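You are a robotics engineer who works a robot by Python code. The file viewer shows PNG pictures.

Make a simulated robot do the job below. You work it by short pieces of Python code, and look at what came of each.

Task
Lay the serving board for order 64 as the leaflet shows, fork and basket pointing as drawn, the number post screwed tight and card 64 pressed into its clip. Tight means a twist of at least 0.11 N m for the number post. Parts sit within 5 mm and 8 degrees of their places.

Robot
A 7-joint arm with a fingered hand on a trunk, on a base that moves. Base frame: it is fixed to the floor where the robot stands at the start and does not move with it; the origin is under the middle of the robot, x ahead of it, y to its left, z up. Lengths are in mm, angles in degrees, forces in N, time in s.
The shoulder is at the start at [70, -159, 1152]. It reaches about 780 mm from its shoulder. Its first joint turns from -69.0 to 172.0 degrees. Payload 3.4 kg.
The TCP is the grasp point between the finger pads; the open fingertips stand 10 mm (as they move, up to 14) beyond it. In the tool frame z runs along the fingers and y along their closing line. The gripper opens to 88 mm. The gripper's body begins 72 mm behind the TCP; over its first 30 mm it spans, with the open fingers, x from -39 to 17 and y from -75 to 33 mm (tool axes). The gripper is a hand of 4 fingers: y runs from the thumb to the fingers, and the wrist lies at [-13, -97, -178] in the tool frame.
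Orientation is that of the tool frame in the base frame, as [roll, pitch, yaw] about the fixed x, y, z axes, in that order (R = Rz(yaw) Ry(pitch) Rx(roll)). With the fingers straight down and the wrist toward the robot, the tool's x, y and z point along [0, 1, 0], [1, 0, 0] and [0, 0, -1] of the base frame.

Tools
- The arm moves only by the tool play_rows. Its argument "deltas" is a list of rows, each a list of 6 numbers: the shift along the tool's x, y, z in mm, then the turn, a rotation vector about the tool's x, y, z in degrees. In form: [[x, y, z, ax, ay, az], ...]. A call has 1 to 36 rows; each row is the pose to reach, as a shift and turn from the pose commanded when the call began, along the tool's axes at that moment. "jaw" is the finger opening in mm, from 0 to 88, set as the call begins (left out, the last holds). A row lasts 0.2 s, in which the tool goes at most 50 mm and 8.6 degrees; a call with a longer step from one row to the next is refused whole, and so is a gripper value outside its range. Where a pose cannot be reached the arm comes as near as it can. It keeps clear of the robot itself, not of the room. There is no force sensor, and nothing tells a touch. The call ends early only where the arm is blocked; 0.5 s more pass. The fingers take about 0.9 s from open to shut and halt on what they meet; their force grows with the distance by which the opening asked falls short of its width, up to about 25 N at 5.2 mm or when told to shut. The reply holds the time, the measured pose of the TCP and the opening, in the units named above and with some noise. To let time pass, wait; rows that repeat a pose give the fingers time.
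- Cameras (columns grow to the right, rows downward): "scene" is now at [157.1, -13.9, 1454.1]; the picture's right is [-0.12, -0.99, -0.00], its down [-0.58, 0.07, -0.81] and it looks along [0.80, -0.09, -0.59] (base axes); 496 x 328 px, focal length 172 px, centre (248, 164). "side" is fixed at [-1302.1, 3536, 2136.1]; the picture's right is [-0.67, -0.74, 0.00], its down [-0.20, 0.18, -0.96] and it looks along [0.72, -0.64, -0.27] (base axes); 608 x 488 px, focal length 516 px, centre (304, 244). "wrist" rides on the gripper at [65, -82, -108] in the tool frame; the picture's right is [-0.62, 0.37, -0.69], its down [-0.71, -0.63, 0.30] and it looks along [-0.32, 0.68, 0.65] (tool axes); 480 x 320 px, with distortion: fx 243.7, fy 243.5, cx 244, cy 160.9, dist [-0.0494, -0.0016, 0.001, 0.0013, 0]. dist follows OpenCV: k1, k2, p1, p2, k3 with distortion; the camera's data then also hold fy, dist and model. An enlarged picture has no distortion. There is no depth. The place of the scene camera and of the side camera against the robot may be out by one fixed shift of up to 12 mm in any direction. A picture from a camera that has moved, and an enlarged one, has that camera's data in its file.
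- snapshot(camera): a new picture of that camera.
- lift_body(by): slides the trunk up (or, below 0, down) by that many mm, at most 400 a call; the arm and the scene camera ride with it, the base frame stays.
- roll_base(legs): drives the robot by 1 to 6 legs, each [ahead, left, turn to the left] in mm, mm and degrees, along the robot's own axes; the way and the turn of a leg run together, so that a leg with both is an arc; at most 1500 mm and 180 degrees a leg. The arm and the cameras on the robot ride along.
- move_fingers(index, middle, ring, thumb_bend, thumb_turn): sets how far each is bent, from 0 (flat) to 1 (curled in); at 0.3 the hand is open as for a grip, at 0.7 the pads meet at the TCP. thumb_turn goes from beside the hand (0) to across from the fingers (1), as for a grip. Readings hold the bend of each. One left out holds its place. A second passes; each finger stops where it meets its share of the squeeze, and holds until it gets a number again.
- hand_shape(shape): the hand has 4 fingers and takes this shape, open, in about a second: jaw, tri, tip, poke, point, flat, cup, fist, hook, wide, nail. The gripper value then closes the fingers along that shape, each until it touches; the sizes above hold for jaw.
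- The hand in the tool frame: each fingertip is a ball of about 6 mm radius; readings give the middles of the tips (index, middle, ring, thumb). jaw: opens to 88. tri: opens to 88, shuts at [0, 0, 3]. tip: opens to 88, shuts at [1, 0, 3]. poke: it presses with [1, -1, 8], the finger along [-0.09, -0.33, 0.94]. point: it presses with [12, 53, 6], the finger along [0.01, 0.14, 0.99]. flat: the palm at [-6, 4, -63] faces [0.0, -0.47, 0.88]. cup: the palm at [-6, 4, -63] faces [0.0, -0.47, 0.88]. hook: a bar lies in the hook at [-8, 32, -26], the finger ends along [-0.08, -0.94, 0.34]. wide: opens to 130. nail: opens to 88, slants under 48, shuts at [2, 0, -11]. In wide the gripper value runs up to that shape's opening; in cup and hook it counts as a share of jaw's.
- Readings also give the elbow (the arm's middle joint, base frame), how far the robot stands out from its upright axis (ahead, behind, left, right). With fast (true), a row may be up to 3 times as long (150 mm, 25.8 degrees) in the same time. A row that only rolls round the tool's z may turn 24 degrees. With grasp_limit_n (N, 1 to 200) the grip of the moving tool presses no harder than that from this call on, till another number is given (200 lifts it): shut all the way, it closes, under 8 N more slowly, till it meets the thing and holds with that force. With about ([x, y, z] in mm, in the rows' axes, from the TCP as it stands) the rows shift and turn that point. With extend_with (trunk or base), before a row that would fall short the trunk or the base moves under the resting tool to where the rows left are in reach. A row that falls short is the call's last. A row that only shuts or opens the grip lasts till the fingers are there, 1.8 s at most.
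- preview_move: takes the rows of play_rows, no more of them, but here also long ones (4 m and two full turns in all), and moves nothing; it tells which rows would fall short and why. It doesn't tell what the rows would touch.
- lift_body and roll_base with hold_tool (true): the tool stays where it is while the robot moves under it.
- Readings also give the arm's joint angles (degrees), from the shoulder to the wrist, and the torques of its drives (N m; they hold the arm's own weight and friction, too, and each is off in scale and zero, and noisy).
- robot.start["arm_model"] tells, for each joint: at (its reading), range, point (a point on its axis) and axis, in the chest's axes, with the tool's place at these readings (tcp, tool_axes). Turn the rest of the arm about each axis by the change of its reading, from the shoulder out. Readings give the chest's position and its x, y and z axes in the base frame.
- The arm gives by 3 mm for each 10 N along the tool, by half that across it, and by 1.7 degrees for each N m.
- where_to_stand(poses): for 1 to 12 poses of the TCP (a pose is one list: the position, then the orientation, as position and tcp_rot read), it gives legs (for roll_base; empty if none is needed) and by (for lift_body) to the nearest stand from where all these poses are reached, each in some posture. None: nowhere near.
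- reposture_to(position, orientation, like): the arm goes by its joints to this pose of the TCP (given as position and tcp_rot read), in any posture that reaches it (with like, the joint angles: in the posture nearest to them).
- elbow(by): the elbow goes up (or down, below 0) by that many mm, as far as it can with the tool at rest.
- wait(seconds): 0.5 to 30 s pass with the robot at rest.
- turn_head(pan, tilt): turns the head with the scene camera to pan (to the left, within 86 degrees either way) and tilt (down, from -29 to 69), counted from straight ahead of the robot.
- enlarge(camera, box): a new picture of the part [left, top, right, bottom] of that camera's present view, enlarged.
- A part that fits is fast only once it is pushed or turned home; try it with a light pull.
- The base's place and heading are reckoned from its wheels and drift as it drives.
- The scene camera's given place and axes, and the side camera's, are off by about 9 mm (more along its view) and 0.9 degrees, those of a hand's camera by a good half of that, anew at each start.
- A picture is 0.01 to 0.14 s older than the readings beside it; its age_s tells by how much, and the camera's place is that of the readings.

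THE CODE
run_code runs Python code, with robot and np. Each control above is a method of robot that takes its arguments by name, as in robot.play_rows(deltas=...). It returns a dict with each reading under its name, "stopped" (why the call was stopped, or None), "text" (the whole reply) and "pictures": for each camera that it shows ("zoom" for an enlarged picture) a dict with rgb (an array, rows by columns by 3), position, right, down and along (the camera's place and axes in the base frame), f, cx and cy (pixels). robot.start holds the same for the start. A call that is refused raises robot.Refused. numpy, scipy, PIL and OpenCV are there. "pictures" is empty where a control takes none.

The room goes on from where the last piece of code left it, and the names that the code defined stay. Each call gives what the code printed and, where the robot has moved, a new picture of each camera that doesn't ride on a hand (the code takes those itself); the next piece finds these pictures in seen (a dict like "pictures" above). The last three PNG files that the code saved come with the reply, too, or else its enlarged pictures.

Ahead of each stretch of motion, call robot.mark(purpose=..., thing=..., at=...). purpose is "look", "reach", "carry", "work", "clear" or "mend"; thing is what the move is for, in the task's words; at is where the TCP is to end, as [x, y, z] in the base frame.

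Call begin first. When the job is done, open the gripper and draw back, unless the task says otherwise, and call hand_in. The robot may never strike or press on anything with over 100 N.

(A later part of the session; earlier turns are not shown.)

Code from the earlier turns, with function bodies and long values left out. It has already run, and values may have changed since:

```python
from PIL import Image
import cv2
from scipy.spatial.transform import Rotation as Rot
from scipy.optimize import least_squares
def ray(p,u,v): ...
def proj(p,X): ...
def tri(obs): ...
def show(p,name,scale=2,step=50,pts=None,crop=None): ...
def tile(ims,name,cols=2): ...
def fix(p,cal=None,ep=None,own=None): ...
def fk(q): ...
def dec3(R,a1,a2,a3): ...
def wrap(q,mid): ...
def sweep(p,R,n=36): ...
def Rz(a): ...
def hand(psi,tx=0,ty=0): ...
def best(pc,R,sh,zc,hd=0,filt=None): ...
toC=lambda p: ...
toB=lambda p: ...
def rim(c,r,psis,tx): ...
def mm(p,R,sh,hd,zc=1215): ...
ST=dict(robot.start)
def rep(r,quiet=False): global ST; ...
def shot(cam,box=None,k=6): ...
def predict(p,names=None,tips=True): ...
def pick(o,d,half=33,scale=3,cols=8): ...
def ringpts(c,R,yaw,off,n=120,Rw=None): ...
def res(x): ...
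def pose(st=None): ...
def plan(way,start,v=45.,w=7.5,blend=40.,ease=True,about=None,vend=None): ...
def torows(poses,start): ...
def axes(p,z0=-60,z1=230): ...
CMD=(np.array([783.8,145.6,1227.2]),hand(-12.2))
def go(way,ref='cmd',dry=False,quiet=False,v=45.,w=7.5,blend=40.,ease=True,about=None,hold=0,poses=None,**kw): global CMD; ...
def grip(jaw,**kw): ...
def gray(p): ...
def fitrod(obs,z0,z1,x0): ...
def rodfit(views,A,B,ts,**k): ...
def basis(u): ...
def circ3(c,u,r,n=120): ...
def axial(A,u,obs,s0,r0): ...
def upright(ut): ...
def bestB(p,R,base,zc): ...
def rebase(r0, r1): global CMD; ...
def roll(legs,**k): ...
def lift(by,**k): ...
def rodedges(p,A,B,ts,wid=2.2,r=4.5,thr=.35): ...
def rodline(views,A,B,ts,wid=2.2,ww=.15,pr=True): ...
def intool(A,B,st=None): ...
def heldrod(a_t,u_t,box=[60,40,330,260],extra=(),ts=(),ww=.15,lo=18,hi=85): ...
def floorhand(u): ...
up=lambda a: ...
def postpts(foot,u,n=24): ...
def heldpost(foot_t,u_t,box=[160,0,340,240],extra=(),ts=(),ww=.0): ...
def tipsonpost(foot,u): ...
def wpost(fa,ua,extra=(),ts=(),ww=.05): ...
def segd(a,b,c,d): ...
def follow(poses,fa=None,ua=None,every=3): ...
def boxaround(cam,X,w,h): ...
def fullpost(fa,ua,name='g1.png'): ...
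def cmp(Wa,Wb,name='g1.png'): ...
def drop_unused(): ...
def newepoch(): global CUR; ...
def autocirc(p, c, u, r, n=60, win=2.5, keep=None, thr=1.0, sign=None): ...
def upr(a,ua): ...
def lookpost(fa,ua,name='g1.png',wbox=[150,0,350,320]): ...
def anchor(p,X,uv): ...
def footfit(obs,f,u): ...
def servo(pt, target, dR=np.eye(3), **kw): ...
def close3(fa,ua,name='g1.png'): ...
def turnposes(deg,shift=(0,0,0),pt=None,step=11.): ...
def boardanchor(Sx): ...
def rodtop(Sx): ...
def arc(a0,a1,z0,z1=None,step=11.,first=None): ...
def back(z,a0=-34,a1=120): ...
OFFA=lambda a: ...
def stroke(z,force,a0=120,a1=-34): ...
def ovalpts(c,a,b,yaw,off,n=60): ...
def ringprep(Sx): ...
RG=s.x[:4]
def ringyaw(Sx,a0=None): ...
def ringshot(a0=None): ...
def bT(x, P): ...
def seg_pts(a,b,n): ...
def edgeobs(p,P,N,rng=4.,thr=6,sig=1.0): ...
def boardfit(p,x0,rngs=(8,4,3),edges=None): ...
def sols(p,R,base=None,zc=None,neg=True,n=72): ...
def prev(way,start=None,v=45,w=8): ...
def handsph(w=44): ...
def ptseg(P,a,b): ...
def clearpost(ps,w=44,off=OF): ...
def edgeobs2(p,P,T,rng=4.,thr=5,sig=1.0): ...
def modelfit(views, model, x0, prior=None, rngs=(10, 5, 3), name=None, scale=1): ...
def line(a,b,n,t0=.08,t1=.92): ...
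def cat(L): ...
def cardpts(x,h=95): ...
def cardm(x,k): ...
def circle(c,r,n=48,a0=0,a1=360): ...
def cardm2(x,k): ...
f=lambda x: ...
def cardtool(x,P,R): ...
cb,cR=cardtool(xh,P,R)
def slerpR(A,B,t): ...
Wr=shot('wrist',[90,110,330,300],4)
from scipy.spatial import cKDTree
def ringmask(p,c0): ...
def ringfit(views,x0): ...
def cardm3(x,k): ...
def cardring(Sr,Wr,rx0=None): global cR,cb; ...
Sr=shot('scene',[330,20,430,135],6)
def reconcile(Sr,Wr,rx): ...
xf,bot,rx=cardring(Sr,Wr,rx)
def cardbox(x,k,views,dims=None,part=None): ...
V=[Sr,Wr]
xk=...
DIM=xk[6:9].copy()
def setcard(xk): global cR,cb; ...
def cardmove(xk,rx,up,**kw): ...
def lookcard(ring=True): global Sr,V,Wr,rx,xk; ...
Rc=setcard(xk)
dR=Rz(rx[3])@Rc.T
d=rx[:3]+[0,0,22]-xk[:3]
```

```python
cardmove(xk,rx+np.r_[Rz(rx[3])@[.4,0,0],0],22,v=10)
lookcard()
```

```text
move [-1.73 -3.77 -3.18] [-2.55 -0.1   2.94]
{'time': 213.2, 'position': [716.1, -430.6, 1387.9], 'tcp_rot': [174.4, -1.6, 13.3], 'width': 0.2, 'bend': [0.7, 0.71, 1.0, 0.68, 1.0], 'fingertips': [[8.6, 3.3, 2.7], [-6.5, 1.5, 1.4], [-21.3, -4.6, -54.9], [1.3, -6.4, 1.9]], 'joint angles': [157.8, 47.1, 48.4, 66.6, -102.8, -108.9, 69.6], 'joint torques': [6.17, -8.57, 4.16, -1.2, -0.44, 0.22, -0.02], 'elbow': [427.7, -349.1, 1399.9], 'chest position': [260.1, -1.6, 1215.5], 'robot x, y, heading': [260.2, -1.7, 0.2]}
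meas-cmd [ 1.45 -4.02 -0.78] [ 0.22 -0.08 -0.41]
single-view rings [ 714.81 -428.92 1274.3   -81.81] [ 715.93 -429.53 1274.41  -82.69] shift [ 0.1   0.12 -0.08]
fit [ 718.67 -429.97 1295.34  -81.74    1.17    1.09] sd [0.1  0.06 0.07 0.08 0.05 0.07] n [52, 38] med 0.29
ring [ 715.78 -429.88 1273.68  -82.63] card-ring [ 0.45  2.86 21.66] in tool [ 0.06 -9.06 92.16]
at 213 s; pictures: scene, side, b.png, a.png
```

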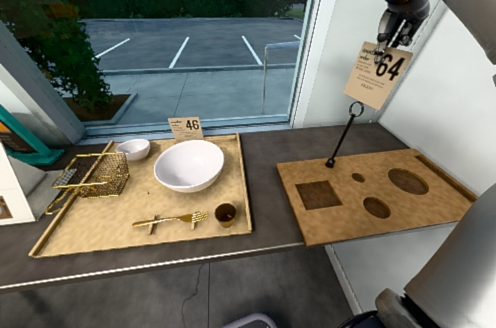

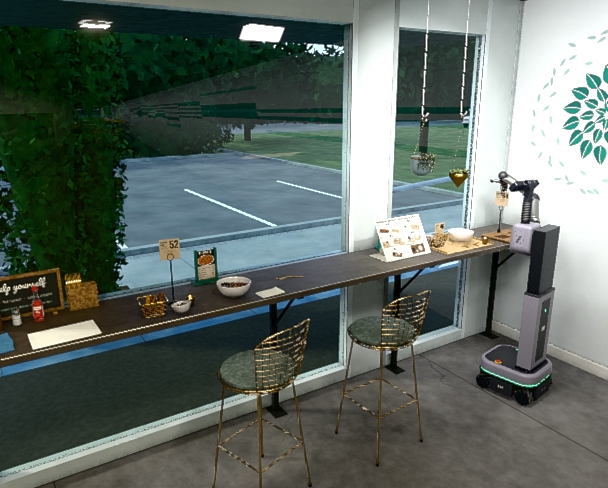

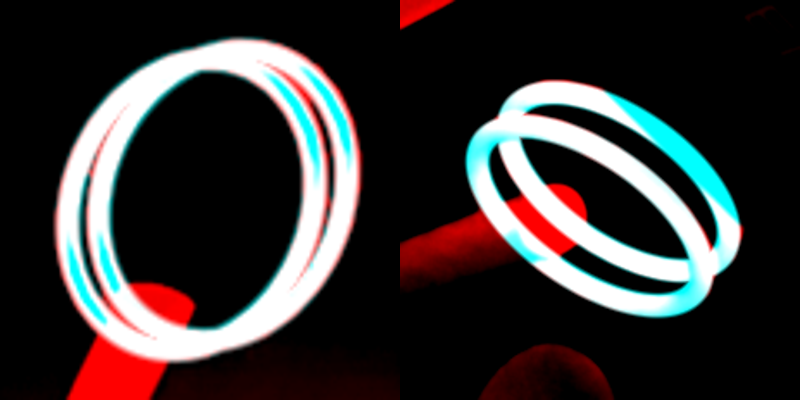

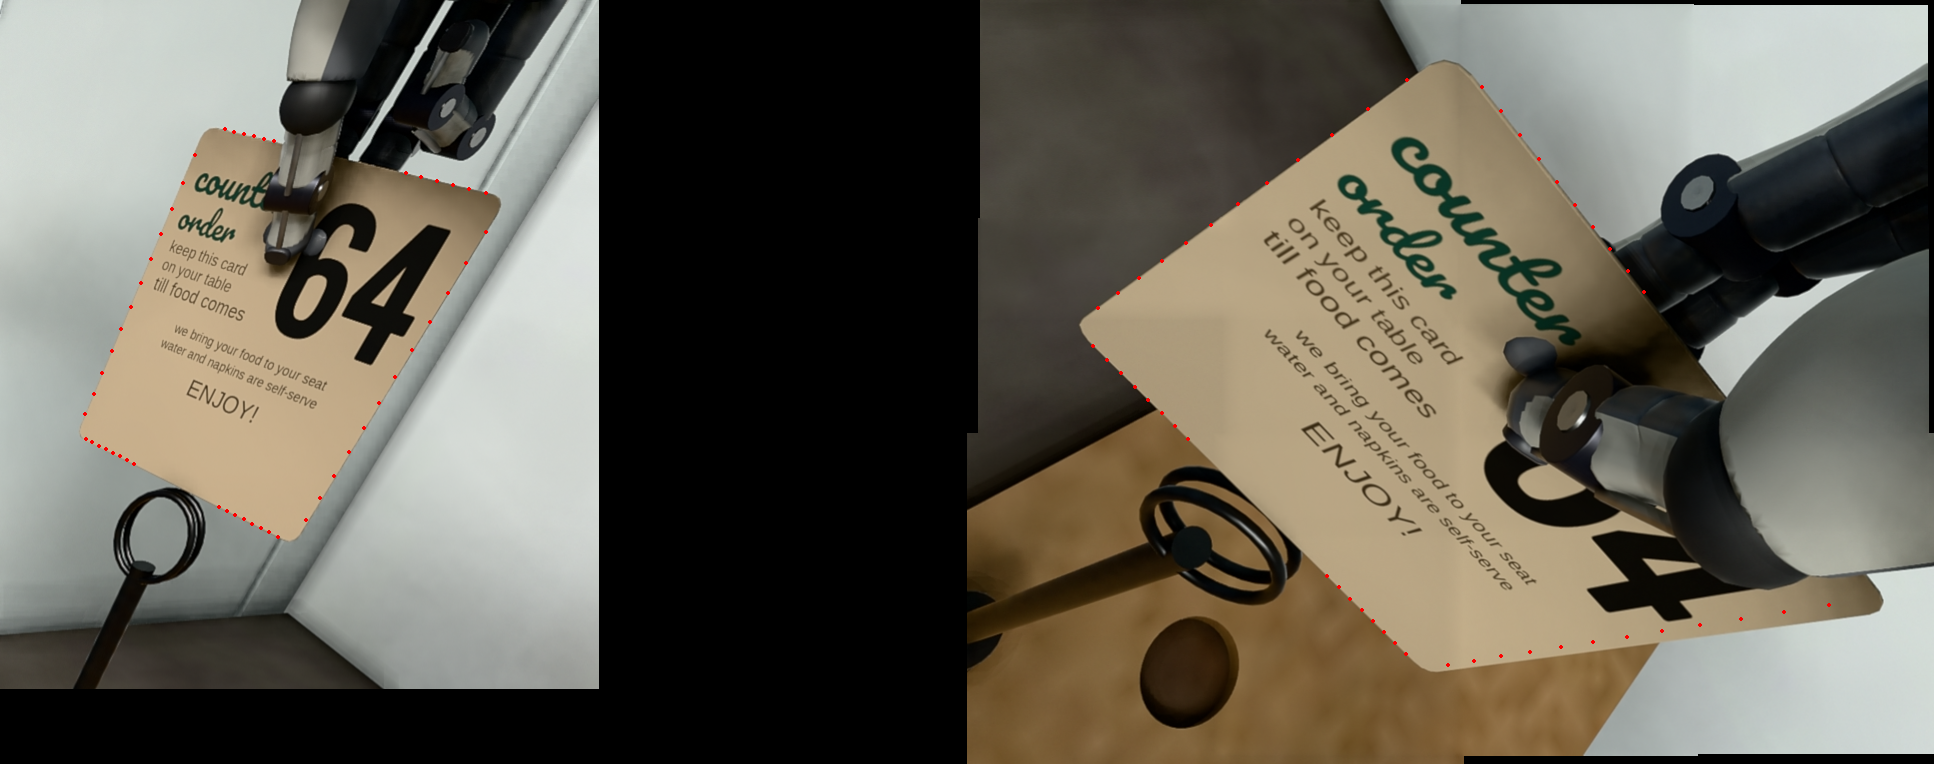

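```python
def cardhull(p):
    im=cv2.GaussianBlur(p['rgb'].astype(np.float32),(0,0),.8); r=im[...,2]/(im[...,0]+1); m=((r>.52)&(r<.82)&(im[...,0]>80)).astype(np.uint8)
    m=cv2.morphologyEx(m,cv2.MORPH_OPEN,np.ones((5,5),np.uint8)); n,L,st,_=cv2.connectedComponentsWithStats(m); big=[i for i in range(1,n) if st[i,4]>.02*st[1:,4].max()]
    pts=np.argwhere(np.isin(L,big))[:,::-1].astype(np.int32); h=np.zeros_like(p['rgb']); cv2.fillConvexPoly(h,cv2.convexHull(pts),(255,255,255)); q=dict(p); q['rgb']=h; return q
def cardfit(x0):
    H=[cardhull(p) for p in V]; x=modelfit(H,lambda x,k:cardbox(x,k,V,DIM),x0,rngs=(25,12,6))
    return modelfit(V,lambda x,k:cardbox(x,k,V,DIM),x,rngs=(4,3),name='a.png')
xk=cardfit(xk); P,R=pose(); print('card-ring',Rz(rx[3]).T@(xk[:3]-rx[:3]),'in tool',R.T@(xk[:3]-P))
z1=shot('wrist',[125,205,185,270],6); z2=shot('scene',[345,92,370,120],6); tile([show(z1,None,2,0),show(z2,None,4.5,0)],'b.png',2)
```

```text
fit [ 719.13 -429.57 1295.15  -81.66    1.35    1.29] sd [0.08 0.07 0.09 0.09 0.06 0.07] n [52, 38] med 0.41
fit [ 718.67 -429.97 1295.33  -81.74    1.17    1.09] sd [0.1  0.06 0.07 0.08 0.05 0.07] n [52, 38] med 0.29
card-ring [ 0.45  2.86 21.66] in tool [ 0.06 -9.06 92.16]
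at 213 s; pictures: a.png
```

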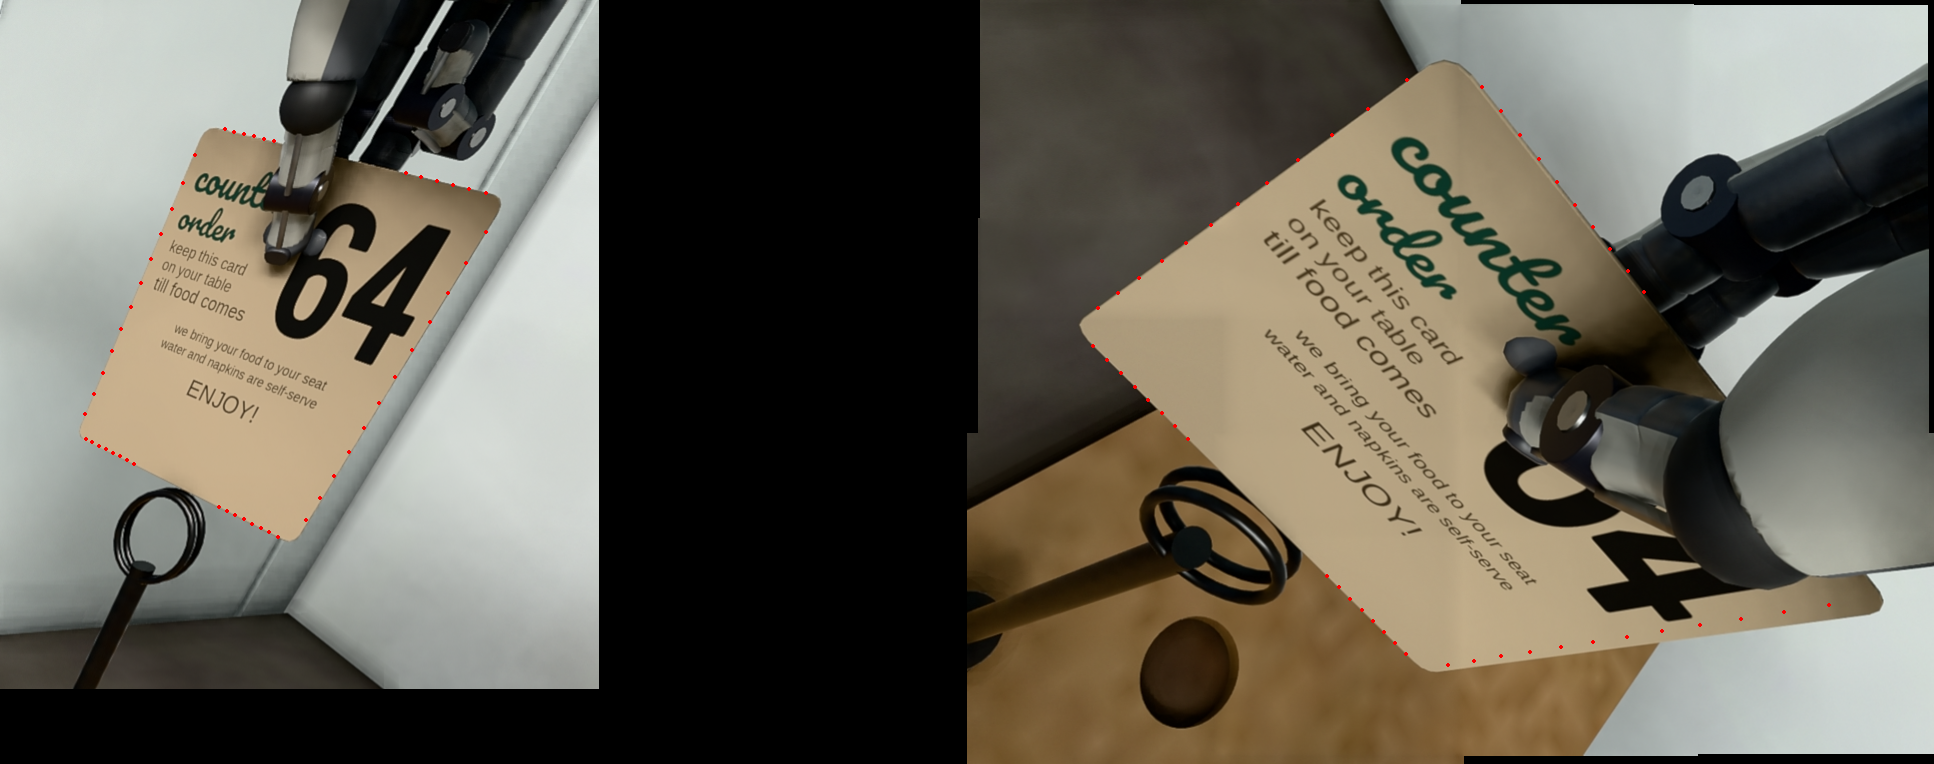

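```python
def ringmask(p,c0):
    q=fix(p); u0,v0=proj(q,c0)[0].astype(int); k=q['f']/((c0-q['position'])@q['along']); h=int(26*k)
    im=p['rgb'][v0-h:v0+h,u0-h:u0+h].astype(float)
    if p['cam']=='scene':
        m=np.clip((.85-im[...,0]/np.percentile(im[...,0],60))/.6,0,1)
    else:
        d=cv2.GaussianBlur(im[...,0]-im[...,2],(0,0),.6); m=np.clip((.8-d/np.percentile(d,50))/.65,0,1)
    yy,xx=np.mgrid[0:2*h,0:2*h]; pix=np.c_[xx.ravel(),yy.ravel()]
    def render(x):
        uv=np.vstack([proj(q,ovalpts(x[:3],RG[0],RG[1],x[3],o,500)) for o in(-RG[2],RG[2])])-[u0-h,v0-h]
        d=cKDTree(uv).query(pix,distance_upper_bound=16)[0].clip(0,16).reshape(2*h,2*h); return np.clip((RG[3]*k-d)/2.2+.5,0,1),d
    wt=np.ones_like(m); uv=proj(q,[c0+[0,0,-16],c0+[0,0,-80]])-[u0-h,v0-h]; cv2.line(wt,tuple(uv[0].astype(int).tolist()),tuple(uv[1].astype(int).tolist()),0,int(13*k))
    wt*=cv2.dilate(cardhull(p)['rgb'][...,0],np.ones((5,5),np.uint8))[v0-h:v0+h,u0-h:u0+h]==0
    return m,wt,render,k
xw=modelfit([cardhull(Wr)],lambda x,k:cardbox(x,1,V,DIM),xk,rngs=(25,25,12,6)); xw=modelfit([Wr],lambda x,k:cardbox(x,1,V,DIM),xw,rngs=(4,3))
print('in tool',R.T@(xw[:3]-P))
reconcile(Sr,Wr,rx); rx,ims=ringfit(V,rx); print(rx)
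xk=modelfit(V,lambda x,k:cardbox(x,k,V,DIM),xw,rngs=(8,5,3),name='a.png')
print('card-ring joint',Rz(rx[3]).T@(xk[:3]-rx[:3]),'wrist only',Rz(rx[3]).T@(xw[:3]-rx[:3]))
tile([show(z1,None,2,0),show(z2,None,4.5,0)]+ims,'c.png',4)
```

```text
fit [ 718.94 -428.25 1297.88  -81.83    0.24    1.22] sd [0.09 0.1  0.19 0.11 0.08 0.08] n [50] med 0.33
fit [ 718.61 -428.86 1297.56  -81.84    0.25    1.1 ] sd [0.08 0.07 0.12 0.07 0.04 0.06] n [50] med 0.18
in tool [ 0.32 -9.93 89.85]
single-view rings [ 715.23 -429.21 1273.98  -81.7 ] [ 716.03 -429.29 1274.97  -82.63] shift [-0.02 -0.02  0.02]
[ 715.76 -429.91 1273.68  -82.63]
fit [ 718.65 -429.96 1295.36  -81.75    1.17    1.08] sd [0.1  0.06 0.07 0.08 0.05 0.07] n [52, 38] med 0.3
card-ring joint [ 0.42  2.86 21.68] wrist only [-0.68  2.96 23.88]
at 213 s; pictures: a.png
```

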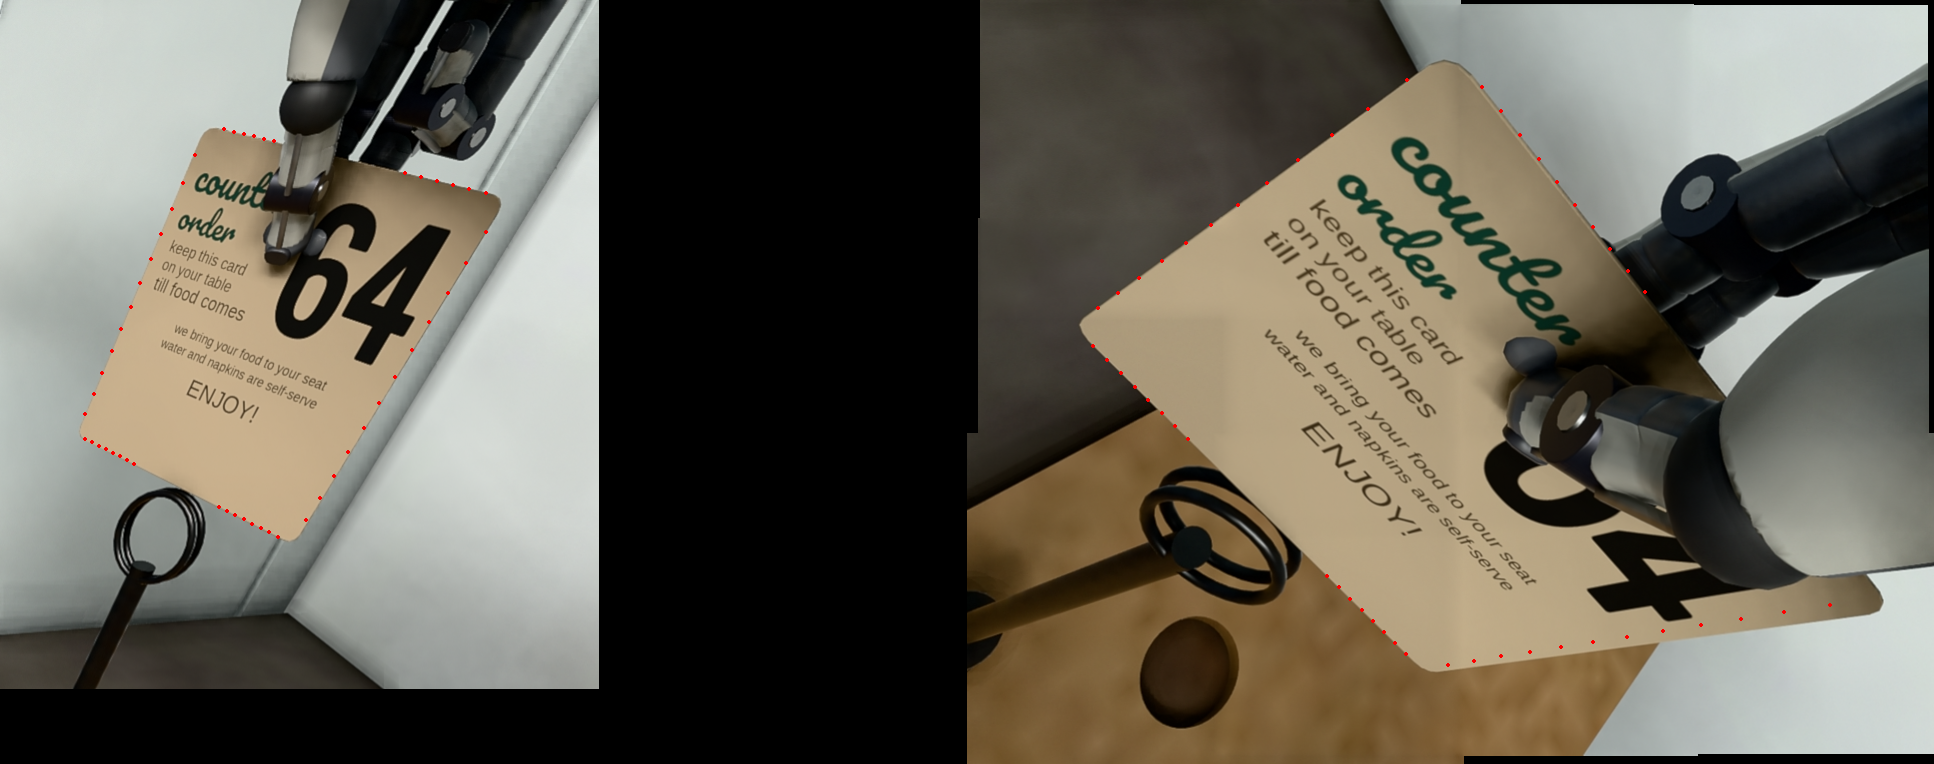

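```python
setcard(xw); Rr=Rz(-82.3); robot.mark(purpose='work',thing='card 64',at=[716,-431,1350])
dR=Rr@Rot.from_euler('x',-1.1,degrees=True).as_matrix()@Rr.T; c0=CMD[0]+CMD[1]@cb
ps=[]
for al,dz,k in[(-1.2,1,.5),(-2.4,3.5,1),(-2.4,8,1),(-2.4,13,1),(-2.4,17,1),(-2.4,19,1)]:
    R_=slerpR(np.eye(3),dR,k)@CMD[1]; ps.append((c0+Rr@[0,al,0]-[0,0,dz]-R_@cb,R_))
go(None,poses=ps)
own=Sr['own']; Sr=shot('scene',[330,20,430,135],6); Sr['own']=own; Wr=shot('wrist',[90,110,330,300],4); V=[Sr,Wr]
tile([show(Sr,None,1,0),show(Wr,None,1,0)],'a.png',2)
```

```text
{'time': 214.9, 'position': [716.5, -430.2, 1369.3], 'tcp_rot': [174.5, -0.5, 13.8], 'width': 0.2, 'bend': [0.7, 0.71, 1.0, 0.68, 1.0], 'fingertips': [[8.6, 3.3, 2.7], [-6.5, 1.5, 1.4], [-21.3, -4.6, -54.9], [1.3, -6.4, 1.9]], 'joint angles': [158.3, 49.5, 47.2, 71.1, -102.8, -108.8, 71.5], 'joint torques': [5.48, -9.03, 4.34, -1.68, -0.43, 0.24, 0.01], 'elbow': [419.8, -357.3, 1394.2], 'chest position': [260.0, -1.7, 1215.5], 'robot x, y, heading': [260.2, -1.7, 0.2]}
meas-cmd [ 2.51 -3.53 -0.41] [ 0.21 -0.08  0.09]
at 215 s; pictures: scene, side, a.png
```

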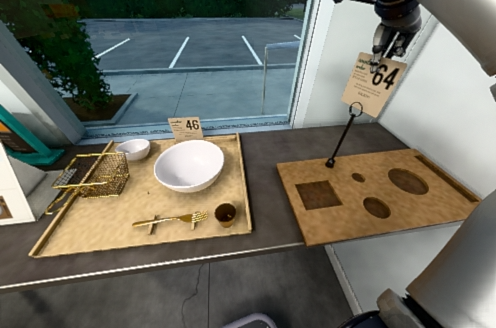

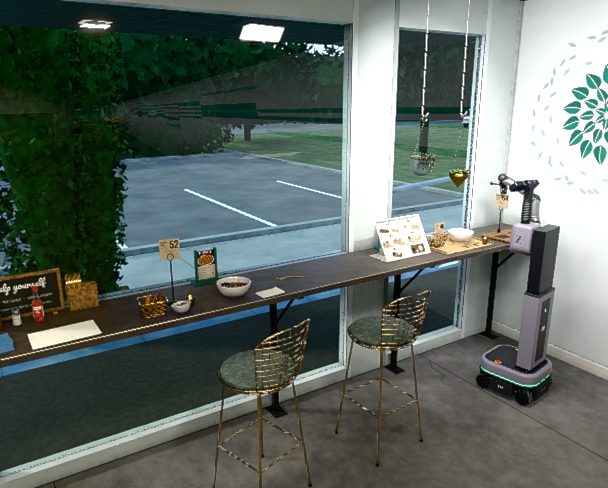

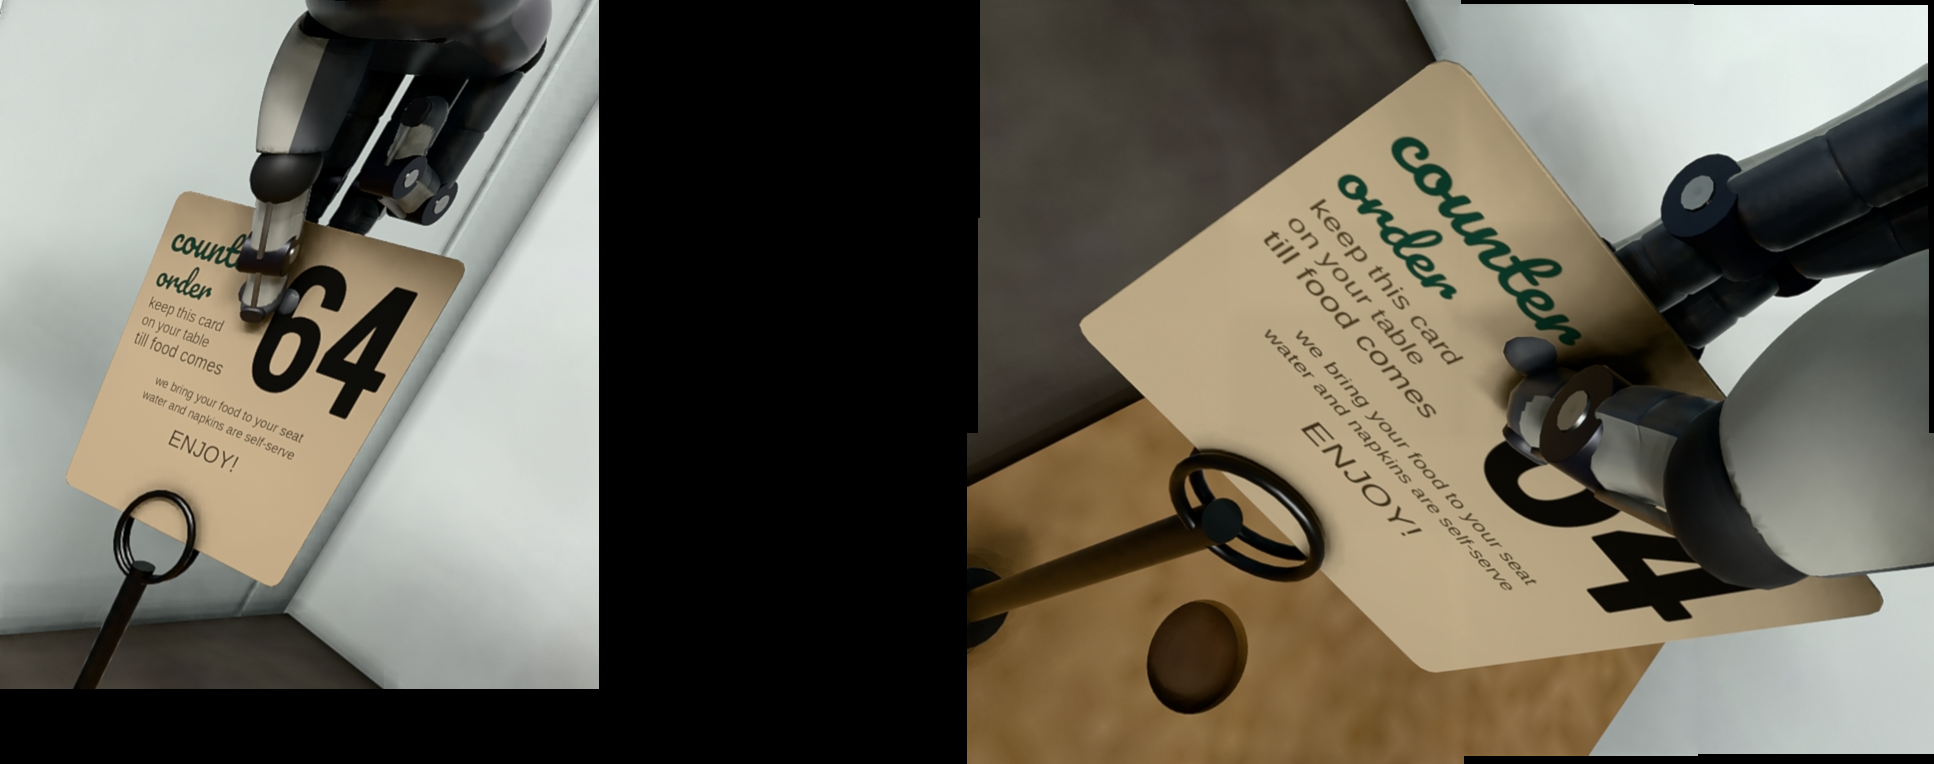

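```python
def cardw():
    global xw,rw
    P,R=pose(); e=Rot.from_matrix(R@cR).as_euler('yxz',degrees=True)
    x=modelfit([cardhull(Wr)],lambda x,k:cardbox(x,1,V,DIM),np.r_[P+R@cb,e[2],e[0],e[1]],rngs=(25,25,12,6)); xw=modelfit([Wr],lambda x,k:cardbox(x,1,V,DIM),x,rngs=(4,3))
    print('in tool',R.T@(xw[:3]-P)); return xw
cardw()
# rod top from both views
rt,err=tri([(fix(Sr),143.5,567),(fix(Wr),1222-967,520.5)])[:2]; print('rod top',rt,err)
xk=modelfit(V,lambda x,k:cardbox(x,k,V,DIM),xw,rngs=(8,5,3)); print('card - rod top',Rr.T@(xk[:3]-rt),Rr.T@(xw[:3]-rt))
```

```text
fit [ 715.55 -428.13 1278.44  -81.46    0.21    0.18] sd [0.09 0.08 0.16 0.08 0.07 0.08] n [50] med 0.24
fit [ 715.19 -428.74 1277.91  -81.52    0.33    0.05] sd [0.08 0.07 0.12 0.07 0.05 0.06] n [50] med 0.18
in tool [ -1.72 -10.48  90.79]
rod top [ 715.33 -429.84 1259.51] [0.1, 0.1]
fit [ 714.82 -429.07 1277.33  -81.69    0.44   -0.16] sd [0.1  0.06 0.07 0.06 0.06 0.06] n [50, 50] med 0.43
card - rod top [-0.83 -0.4  17.82] [-1.11  0.01 18.4 ]
at 215 s; pictures: none, as the robot has not moved
```

```python
setcard(xw); z_in=pose()[0][2]; tq_in=np.array(ST['joint torques'])
ps=[(CMD[0]+Rr@[.5,0,0]*min(1,dz/8)-[0,0,dz],CMD[1]) for dz in(3,8,13,17,20,22,22)]
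go(None,poses=ps); print('went down',z_in-pose()[0][2],np.array(ST['joint torques'])-tq_in)
own=Sr['own']; Sr=shot('scene',[330,20,430,135],6); Sr['own']=own; Wr=shot('wrist',[90,110,330,300],4); V=[Sr,Wr]
cardw(); xk=modelfit(V,lambda x,k:cardbox(x,k,V,DIM),xw,rngs=(8,5,3)); print('card - rod top',Rr.T@(xk[:3]-rt),Rr.T@(xw[:3]-rt))
tile([show(Sr,None,1,0),show(Wr,None,1,0)],'a.png',2)
show(Sr,'b.png',5,0,crop=(80,460,260,620))
```

```text
{'time': 216.7, 'position': [715.7, -430.8, 1352.3], 'tcp_rot': [174.4, -0.9, 13.7], 'width': 0.2, 'bend': [0.7, 0.71, 1.0, 0.68, 1.0], 'fingertips': [[6.1, 3.2, 4.0], [-6.8, 1.9, 2.1], [-21.3, -4.6, -54.9], [0.9, -6.1, 1.4]], 'joint angles': [158.9, 52.1, 46.1, 75.6, -103.2, -108.0, 74.3], 'joint torques': [3.01, -6.04, 2.4, -1.04, 0.43, -0.39, -0.22], 'elbow': [417.9, -367.9, 1385.6], 'chest position': [258.8, -0.6, 1216.1], 'robot x, y, heading': [260.2, -1.6, 0.2]}
meas-cmd [ 1.64 -3.63  4.59] [ 0.21 -0.49 -0.01]
went down 17.0 [-2.47  2.99 -1.94  0.64  0.86 -0.63 -0.23]
fit [ 715.38 -428.26 1262.66  -81.75    0.      0.39] sd [0.09 0.08 0.15 0.08 0.07 0.08] n [50] med 0.16
fit [ 715.09 -428.76 1262.37  -81.68    0.08    0.29] sd [0.08 0.07 0.12 0.07 0.05 0.07] n [50] med 0.19
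in tool [ -1.52 -10.89  89.28]
fit [ 715.14 -428.91 1261.48  -82.15    0.38    0.35] sd [0.06 0.07 0.07 0.06 0.06 0.05] n [50, 45] med 0.4
card - rod top [-0.95 -0.07  1.97] [-1.1  -0.09  2.86]
at 217 s; pictures: scene, side, a.png, b.png
```

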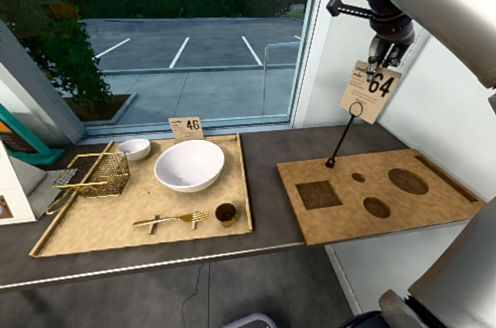

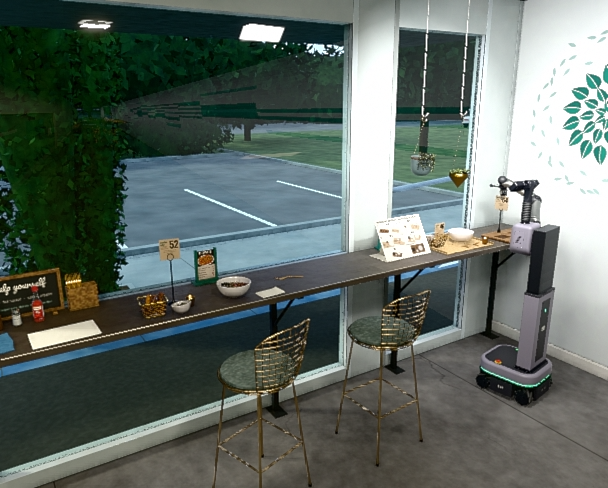

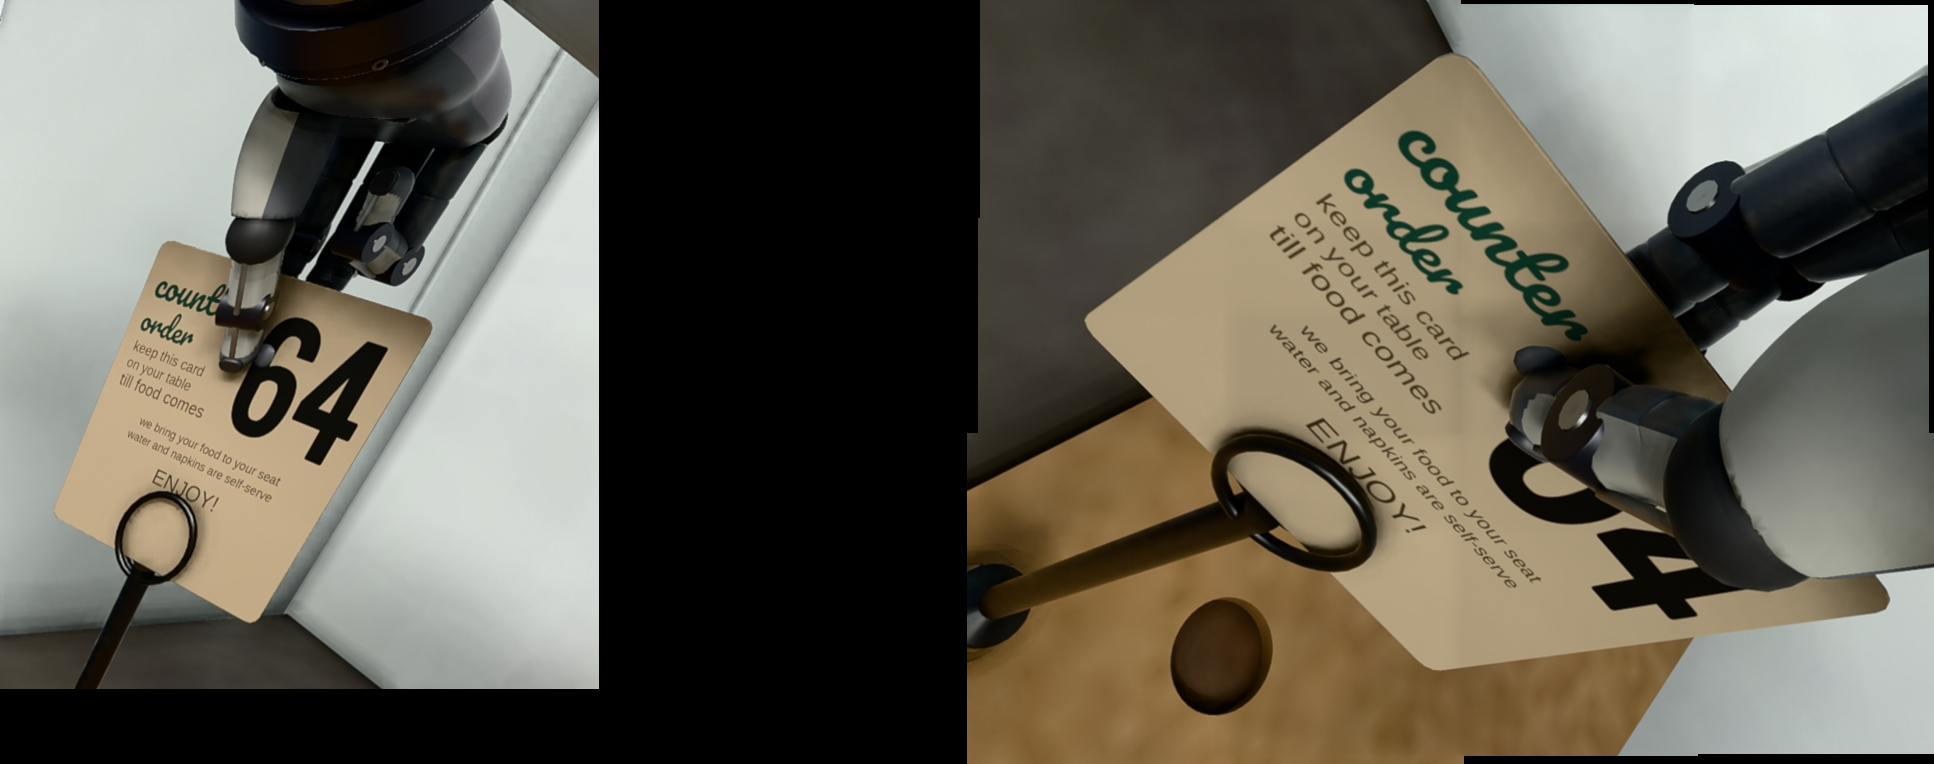

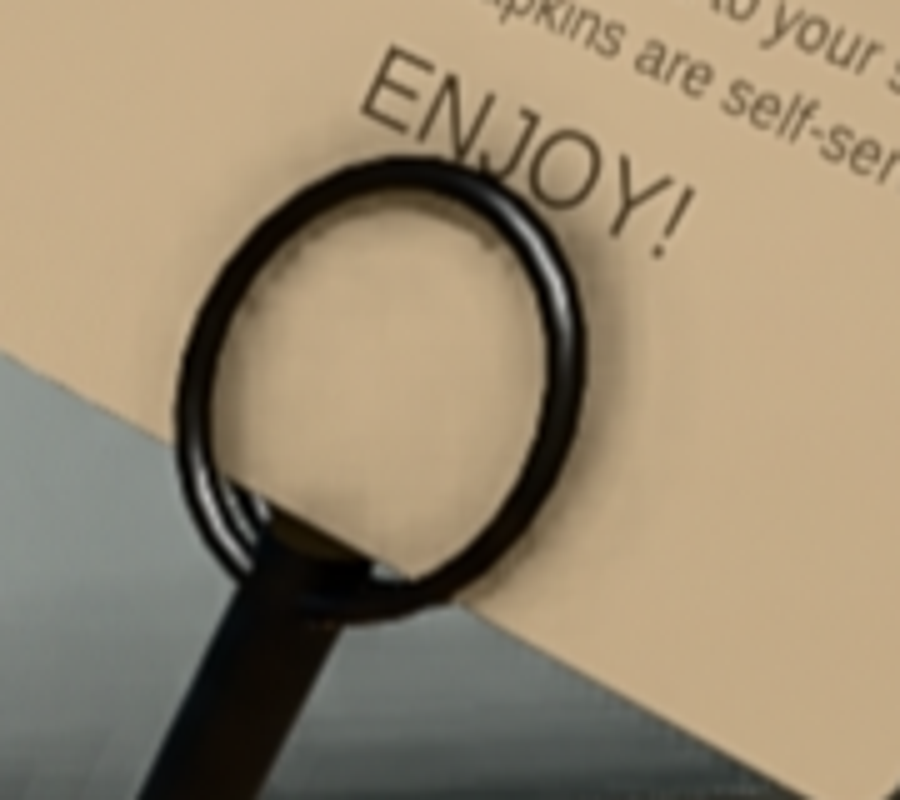

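```python
S_home=Sr
ps=[(CMD[0]+[0,0,dz],CMD[1]) for dz in(3,4.5,4.5,7,10,13)]
go(None,poses=ps,jaw=0,grasp_limit_n=1.5)
Sr=shot('scene',[330,20,430,135],6); Sr['own']=own; Wr=shot('wrist',[90,110,330,300],4); V=[Sr,Wr]
tile([show(Sr,None,1,0),show(Wr,None,1,0),cmp(S_home,Sr,None)],'a.png',3)
show(Sr,'b.png',5,0,crop=(80,460,260,620))
```

```text
{'time': 218.5, 'position': [716.6, -432.2, 1360.4], 'tcp_rot': [174.6, -0.6, 13.7], 'width': 0.2, 'bend': [0.7, 0.71, 0.97, 0.67, 1.0], 'fingertips': [[6.2, 0.2, 2.4], [-8.3, 2.3, 1.8], [-20.9, -4.1, -50.8], [-1.1, -9.9, 1.9]], 'joint angles': [158.8, 50.6, 46.1, 73.2, -102.6, -108.3, 72.8], 'joint torques': [6.25, -9.28, 4.5, -1.54, -0.57, 0.18, -0.07], 'elbow': [418.7, -362.3, 1388.6], 'chest position': [259.8, -1.4, 1215.5], 'robot x, y, heading': [260.2, -1.7, 0.2]}
meas-cmd [ 2.54 -5.03 -0.31] [ 0.33 -0.15 -0.01]
at 219 s; pictures: scene, side, b.png
```

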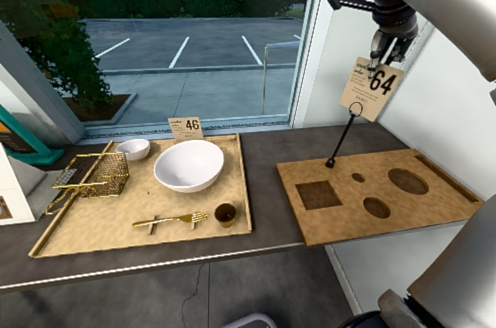

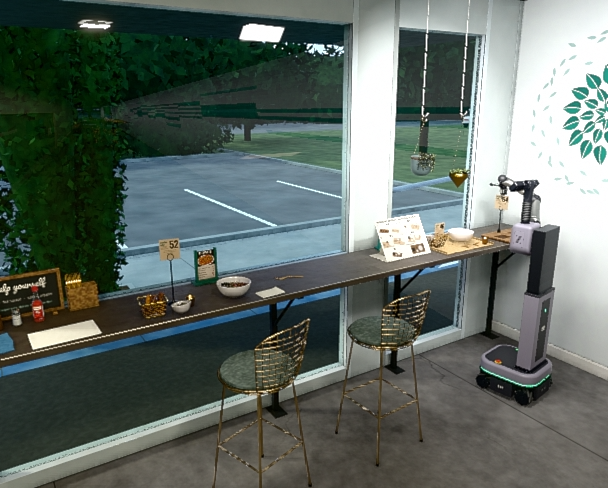

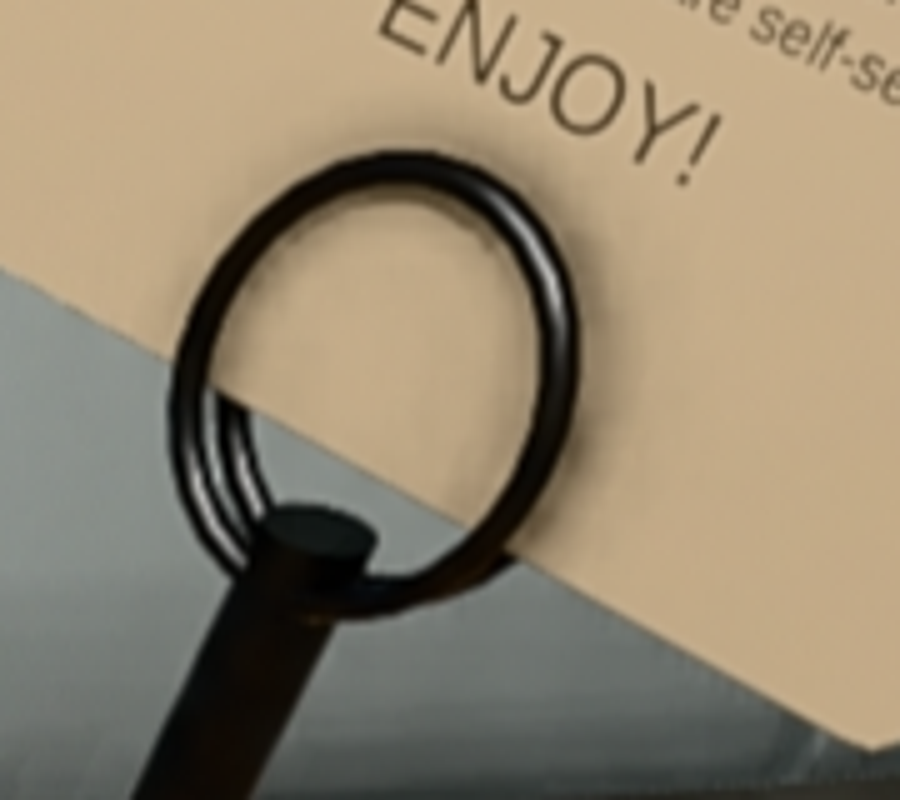

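```python
cardw(); xk=modelfit(V,lambda x,k:cardbox(x,k,V,DIM),xw,rngs=(8,5,3)); print('card - rod top',Rr.T@(xk[:3]-rt),Rr.T@(xw[:3]-rt))
a=show(S_home,None,6,0,crop=(100,520,200,610)); b=show(Sr,None,6,0,crop=(100,520,200,610))
g=lambda im:Image.fromarray((255*(np.array(im)/255.)**.5).astype(np.uint8))
z1=shot('wrist',[130,205,190,270],6)
tile([g(a),g(b),g(show(z1,None,1.5,0))],'c.png',3)
cmp(S_home,Sr,None).resize((1200,1380)).save('d.png')
show(Wr,'e.png',1,0)
```

```text
fit [ 717.54 -428.99 1268.11  -79.93   -0.94    2.2 ] sd [0.09 0.09 0.18 0.07 0.07 0.07] n [50] med 0.2
fit [ 717.2  -429.61 1267.64  -79.92   -0.88    2.09] sd [0.08 0.08 0.15 0.07 0.05 0.06] n [49] med 0.21
in tool [  0.23 -11.09  92.13]
fit [ 717.01 -429.83 1267.19  -80.01   -0.87    1.96] sd [0.09 0.06 0.08 0.05 0.04 0.06] n [51, 49] med 0.42
card - rod top [0.22 1.67 7.68] [0.02 1.88 8.13]
at 219 s; pictures: d.png, e.png
```

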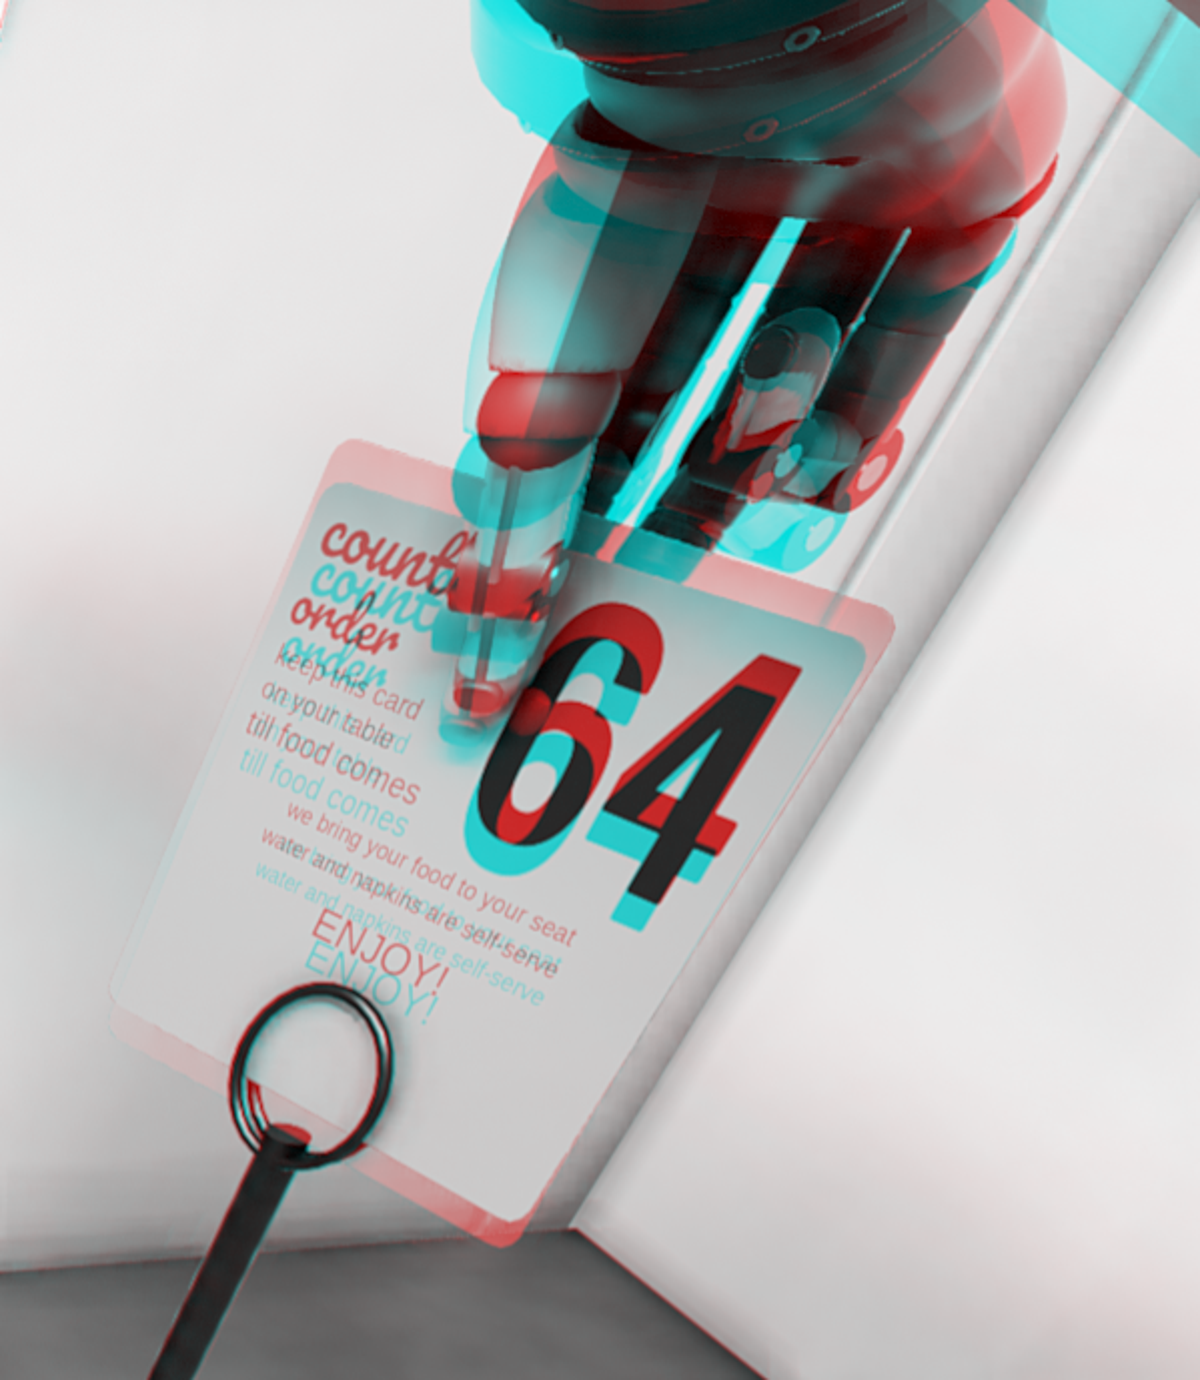

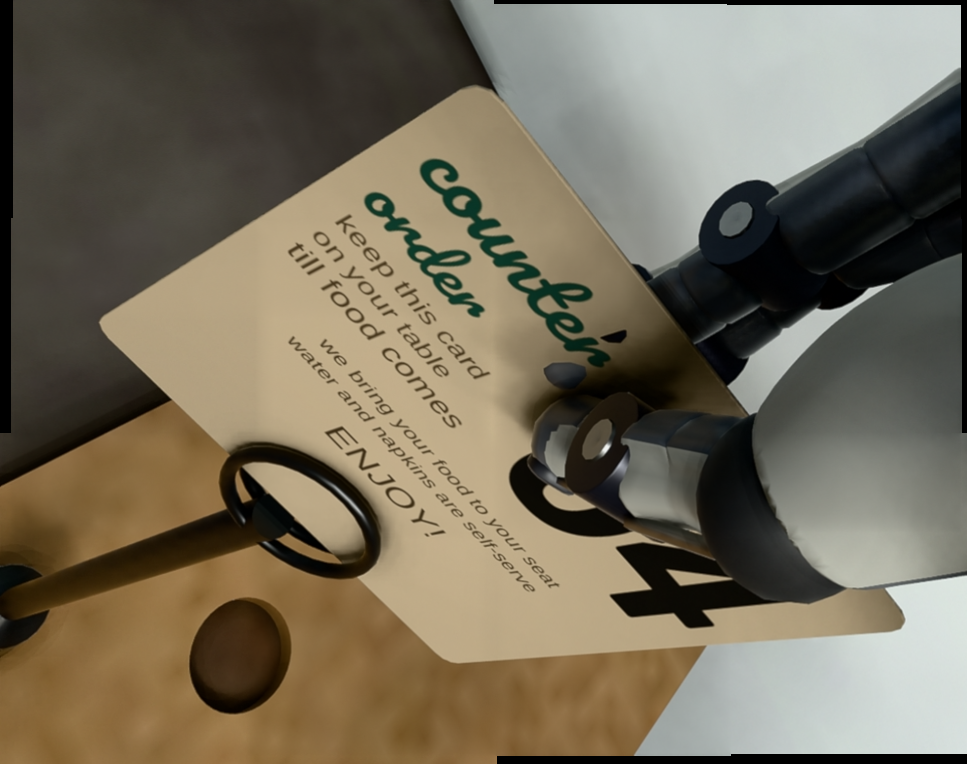

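```python
def nearring(p,x0):
    # fit the near ring only, as seen against card or wall; returns the picture shift that puts it at x0
    q=fix(p); m,wt,r,k=ringmask(p,x0[:3]); u0,v0=proj(q,x0[:3])[0].astype(int); h=m.shape[0]//2; yy,xx=np.mgrid[0:2*h,0:2*h]; pix=np.c_[xx.ravel(),yy.ravel()]
    uv=proj(q,ovalpts(x0[:3],RG[0],RG[1],x0[3],-RG[2],500))-[u0-h,v0-h]; top=(yy<h+8)&(xx>h-20)
    def f(s):
        d=cKDTree(uv+s).query(pix,distance_upper_bound=16)[0].clip(0,16).reshape(2*h,2*h); return ((np.clip((RG[3]*k-d)/2.2+.5,0,1)-m)*top).ravel()
    return least_squares(f,[0.,0.],diff_step=None).x
rx=np.r_[rt[:2],rt[2]+14.4,-82.3]
ims=[]
for p in(S_home,Sr):
    s=nearring(p,rx); q=fix(p); print('shift',s)
    ob=edgeobs2(p,*line(rt+Rr@[-.55,45,3 if p is S_home else 8],rt+Rr@[-.55,-45,3 if p is S_home else 8],30),rng=8); U=np.array([o[1] for o in ob if abs(o[0]-14.5)>7])-s
    for off in(-.7,0,.7):
        pts=[]
        for u,v in U:
            o_,d=ray(q,u,v); n=Rr[:,0]; t=((rt+n*(off-.55)-o_)@n)/(d@n); pts.append(Rr.T@(o_+t*d-rt))
        pts=np.array(pts); print('  card offset',off,'edge above rod top',np.polyfit(pts[:,1],pts[:,2],1))
    ims.append(g(show(p,None,7,0,crop=(100,520,200,610),pts=proj(q,np.vstack([circle(rt,4.5,16)[0],[rt]]))+s)))
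tile(ims,'a.png',2)
def jacT(q,pt):
    t,Rc,P_,Ax=fk(np.array(q)); X=t+Rc@pt; return np.cross(Ax,X-P_)/1000,Ax
J,Ax=jacT([158.9,52.1,46.1,75.6,-103.2,-108.0,74.3],cb); print(J.T)
for d in([-2.47,2.99,-1.94,.64,.86,-.63,-.23],np.array([6.25,-9.28,4.5,-1.54,-.57,.18,-.07])-tq_in):
    w=np.array([.4,.4,.25,.25,.05,.05,.05]); print(np.linalg.lstsq(J/w[:,None],np.array(d)/w,rcond=None)[0])
```

```text
shift [0.36 0.45]
  card offset -0.7 edge above rod top [-0.    1.71]
  card offset 0 edge above rod top [-0.    1.34]
  card offset 0.7 edge above rod top [-0.    0.97]
shift [-0.07  0.11]
  card offset -0.7 edge above rod top [0.01 7.71]
  card offset 0 edge above rod top [0.01 7.35]
  card offset 0.7 edge above rod top [0.01 6.98]
[[-0.04 -0.1   0.12 -0.   -0.02  0.26  0.09]
 [ 0.   -0.18  0.21  0.17  0.24 -0.    0.01]
 [ 0.38 -0.25  0.24 -0.1  -0.1   0.04  0.01]]
[-1.23  0.08 -7.86]
[-0.5  -0.05  1.31]
at 219 s; pictures: a.png
```

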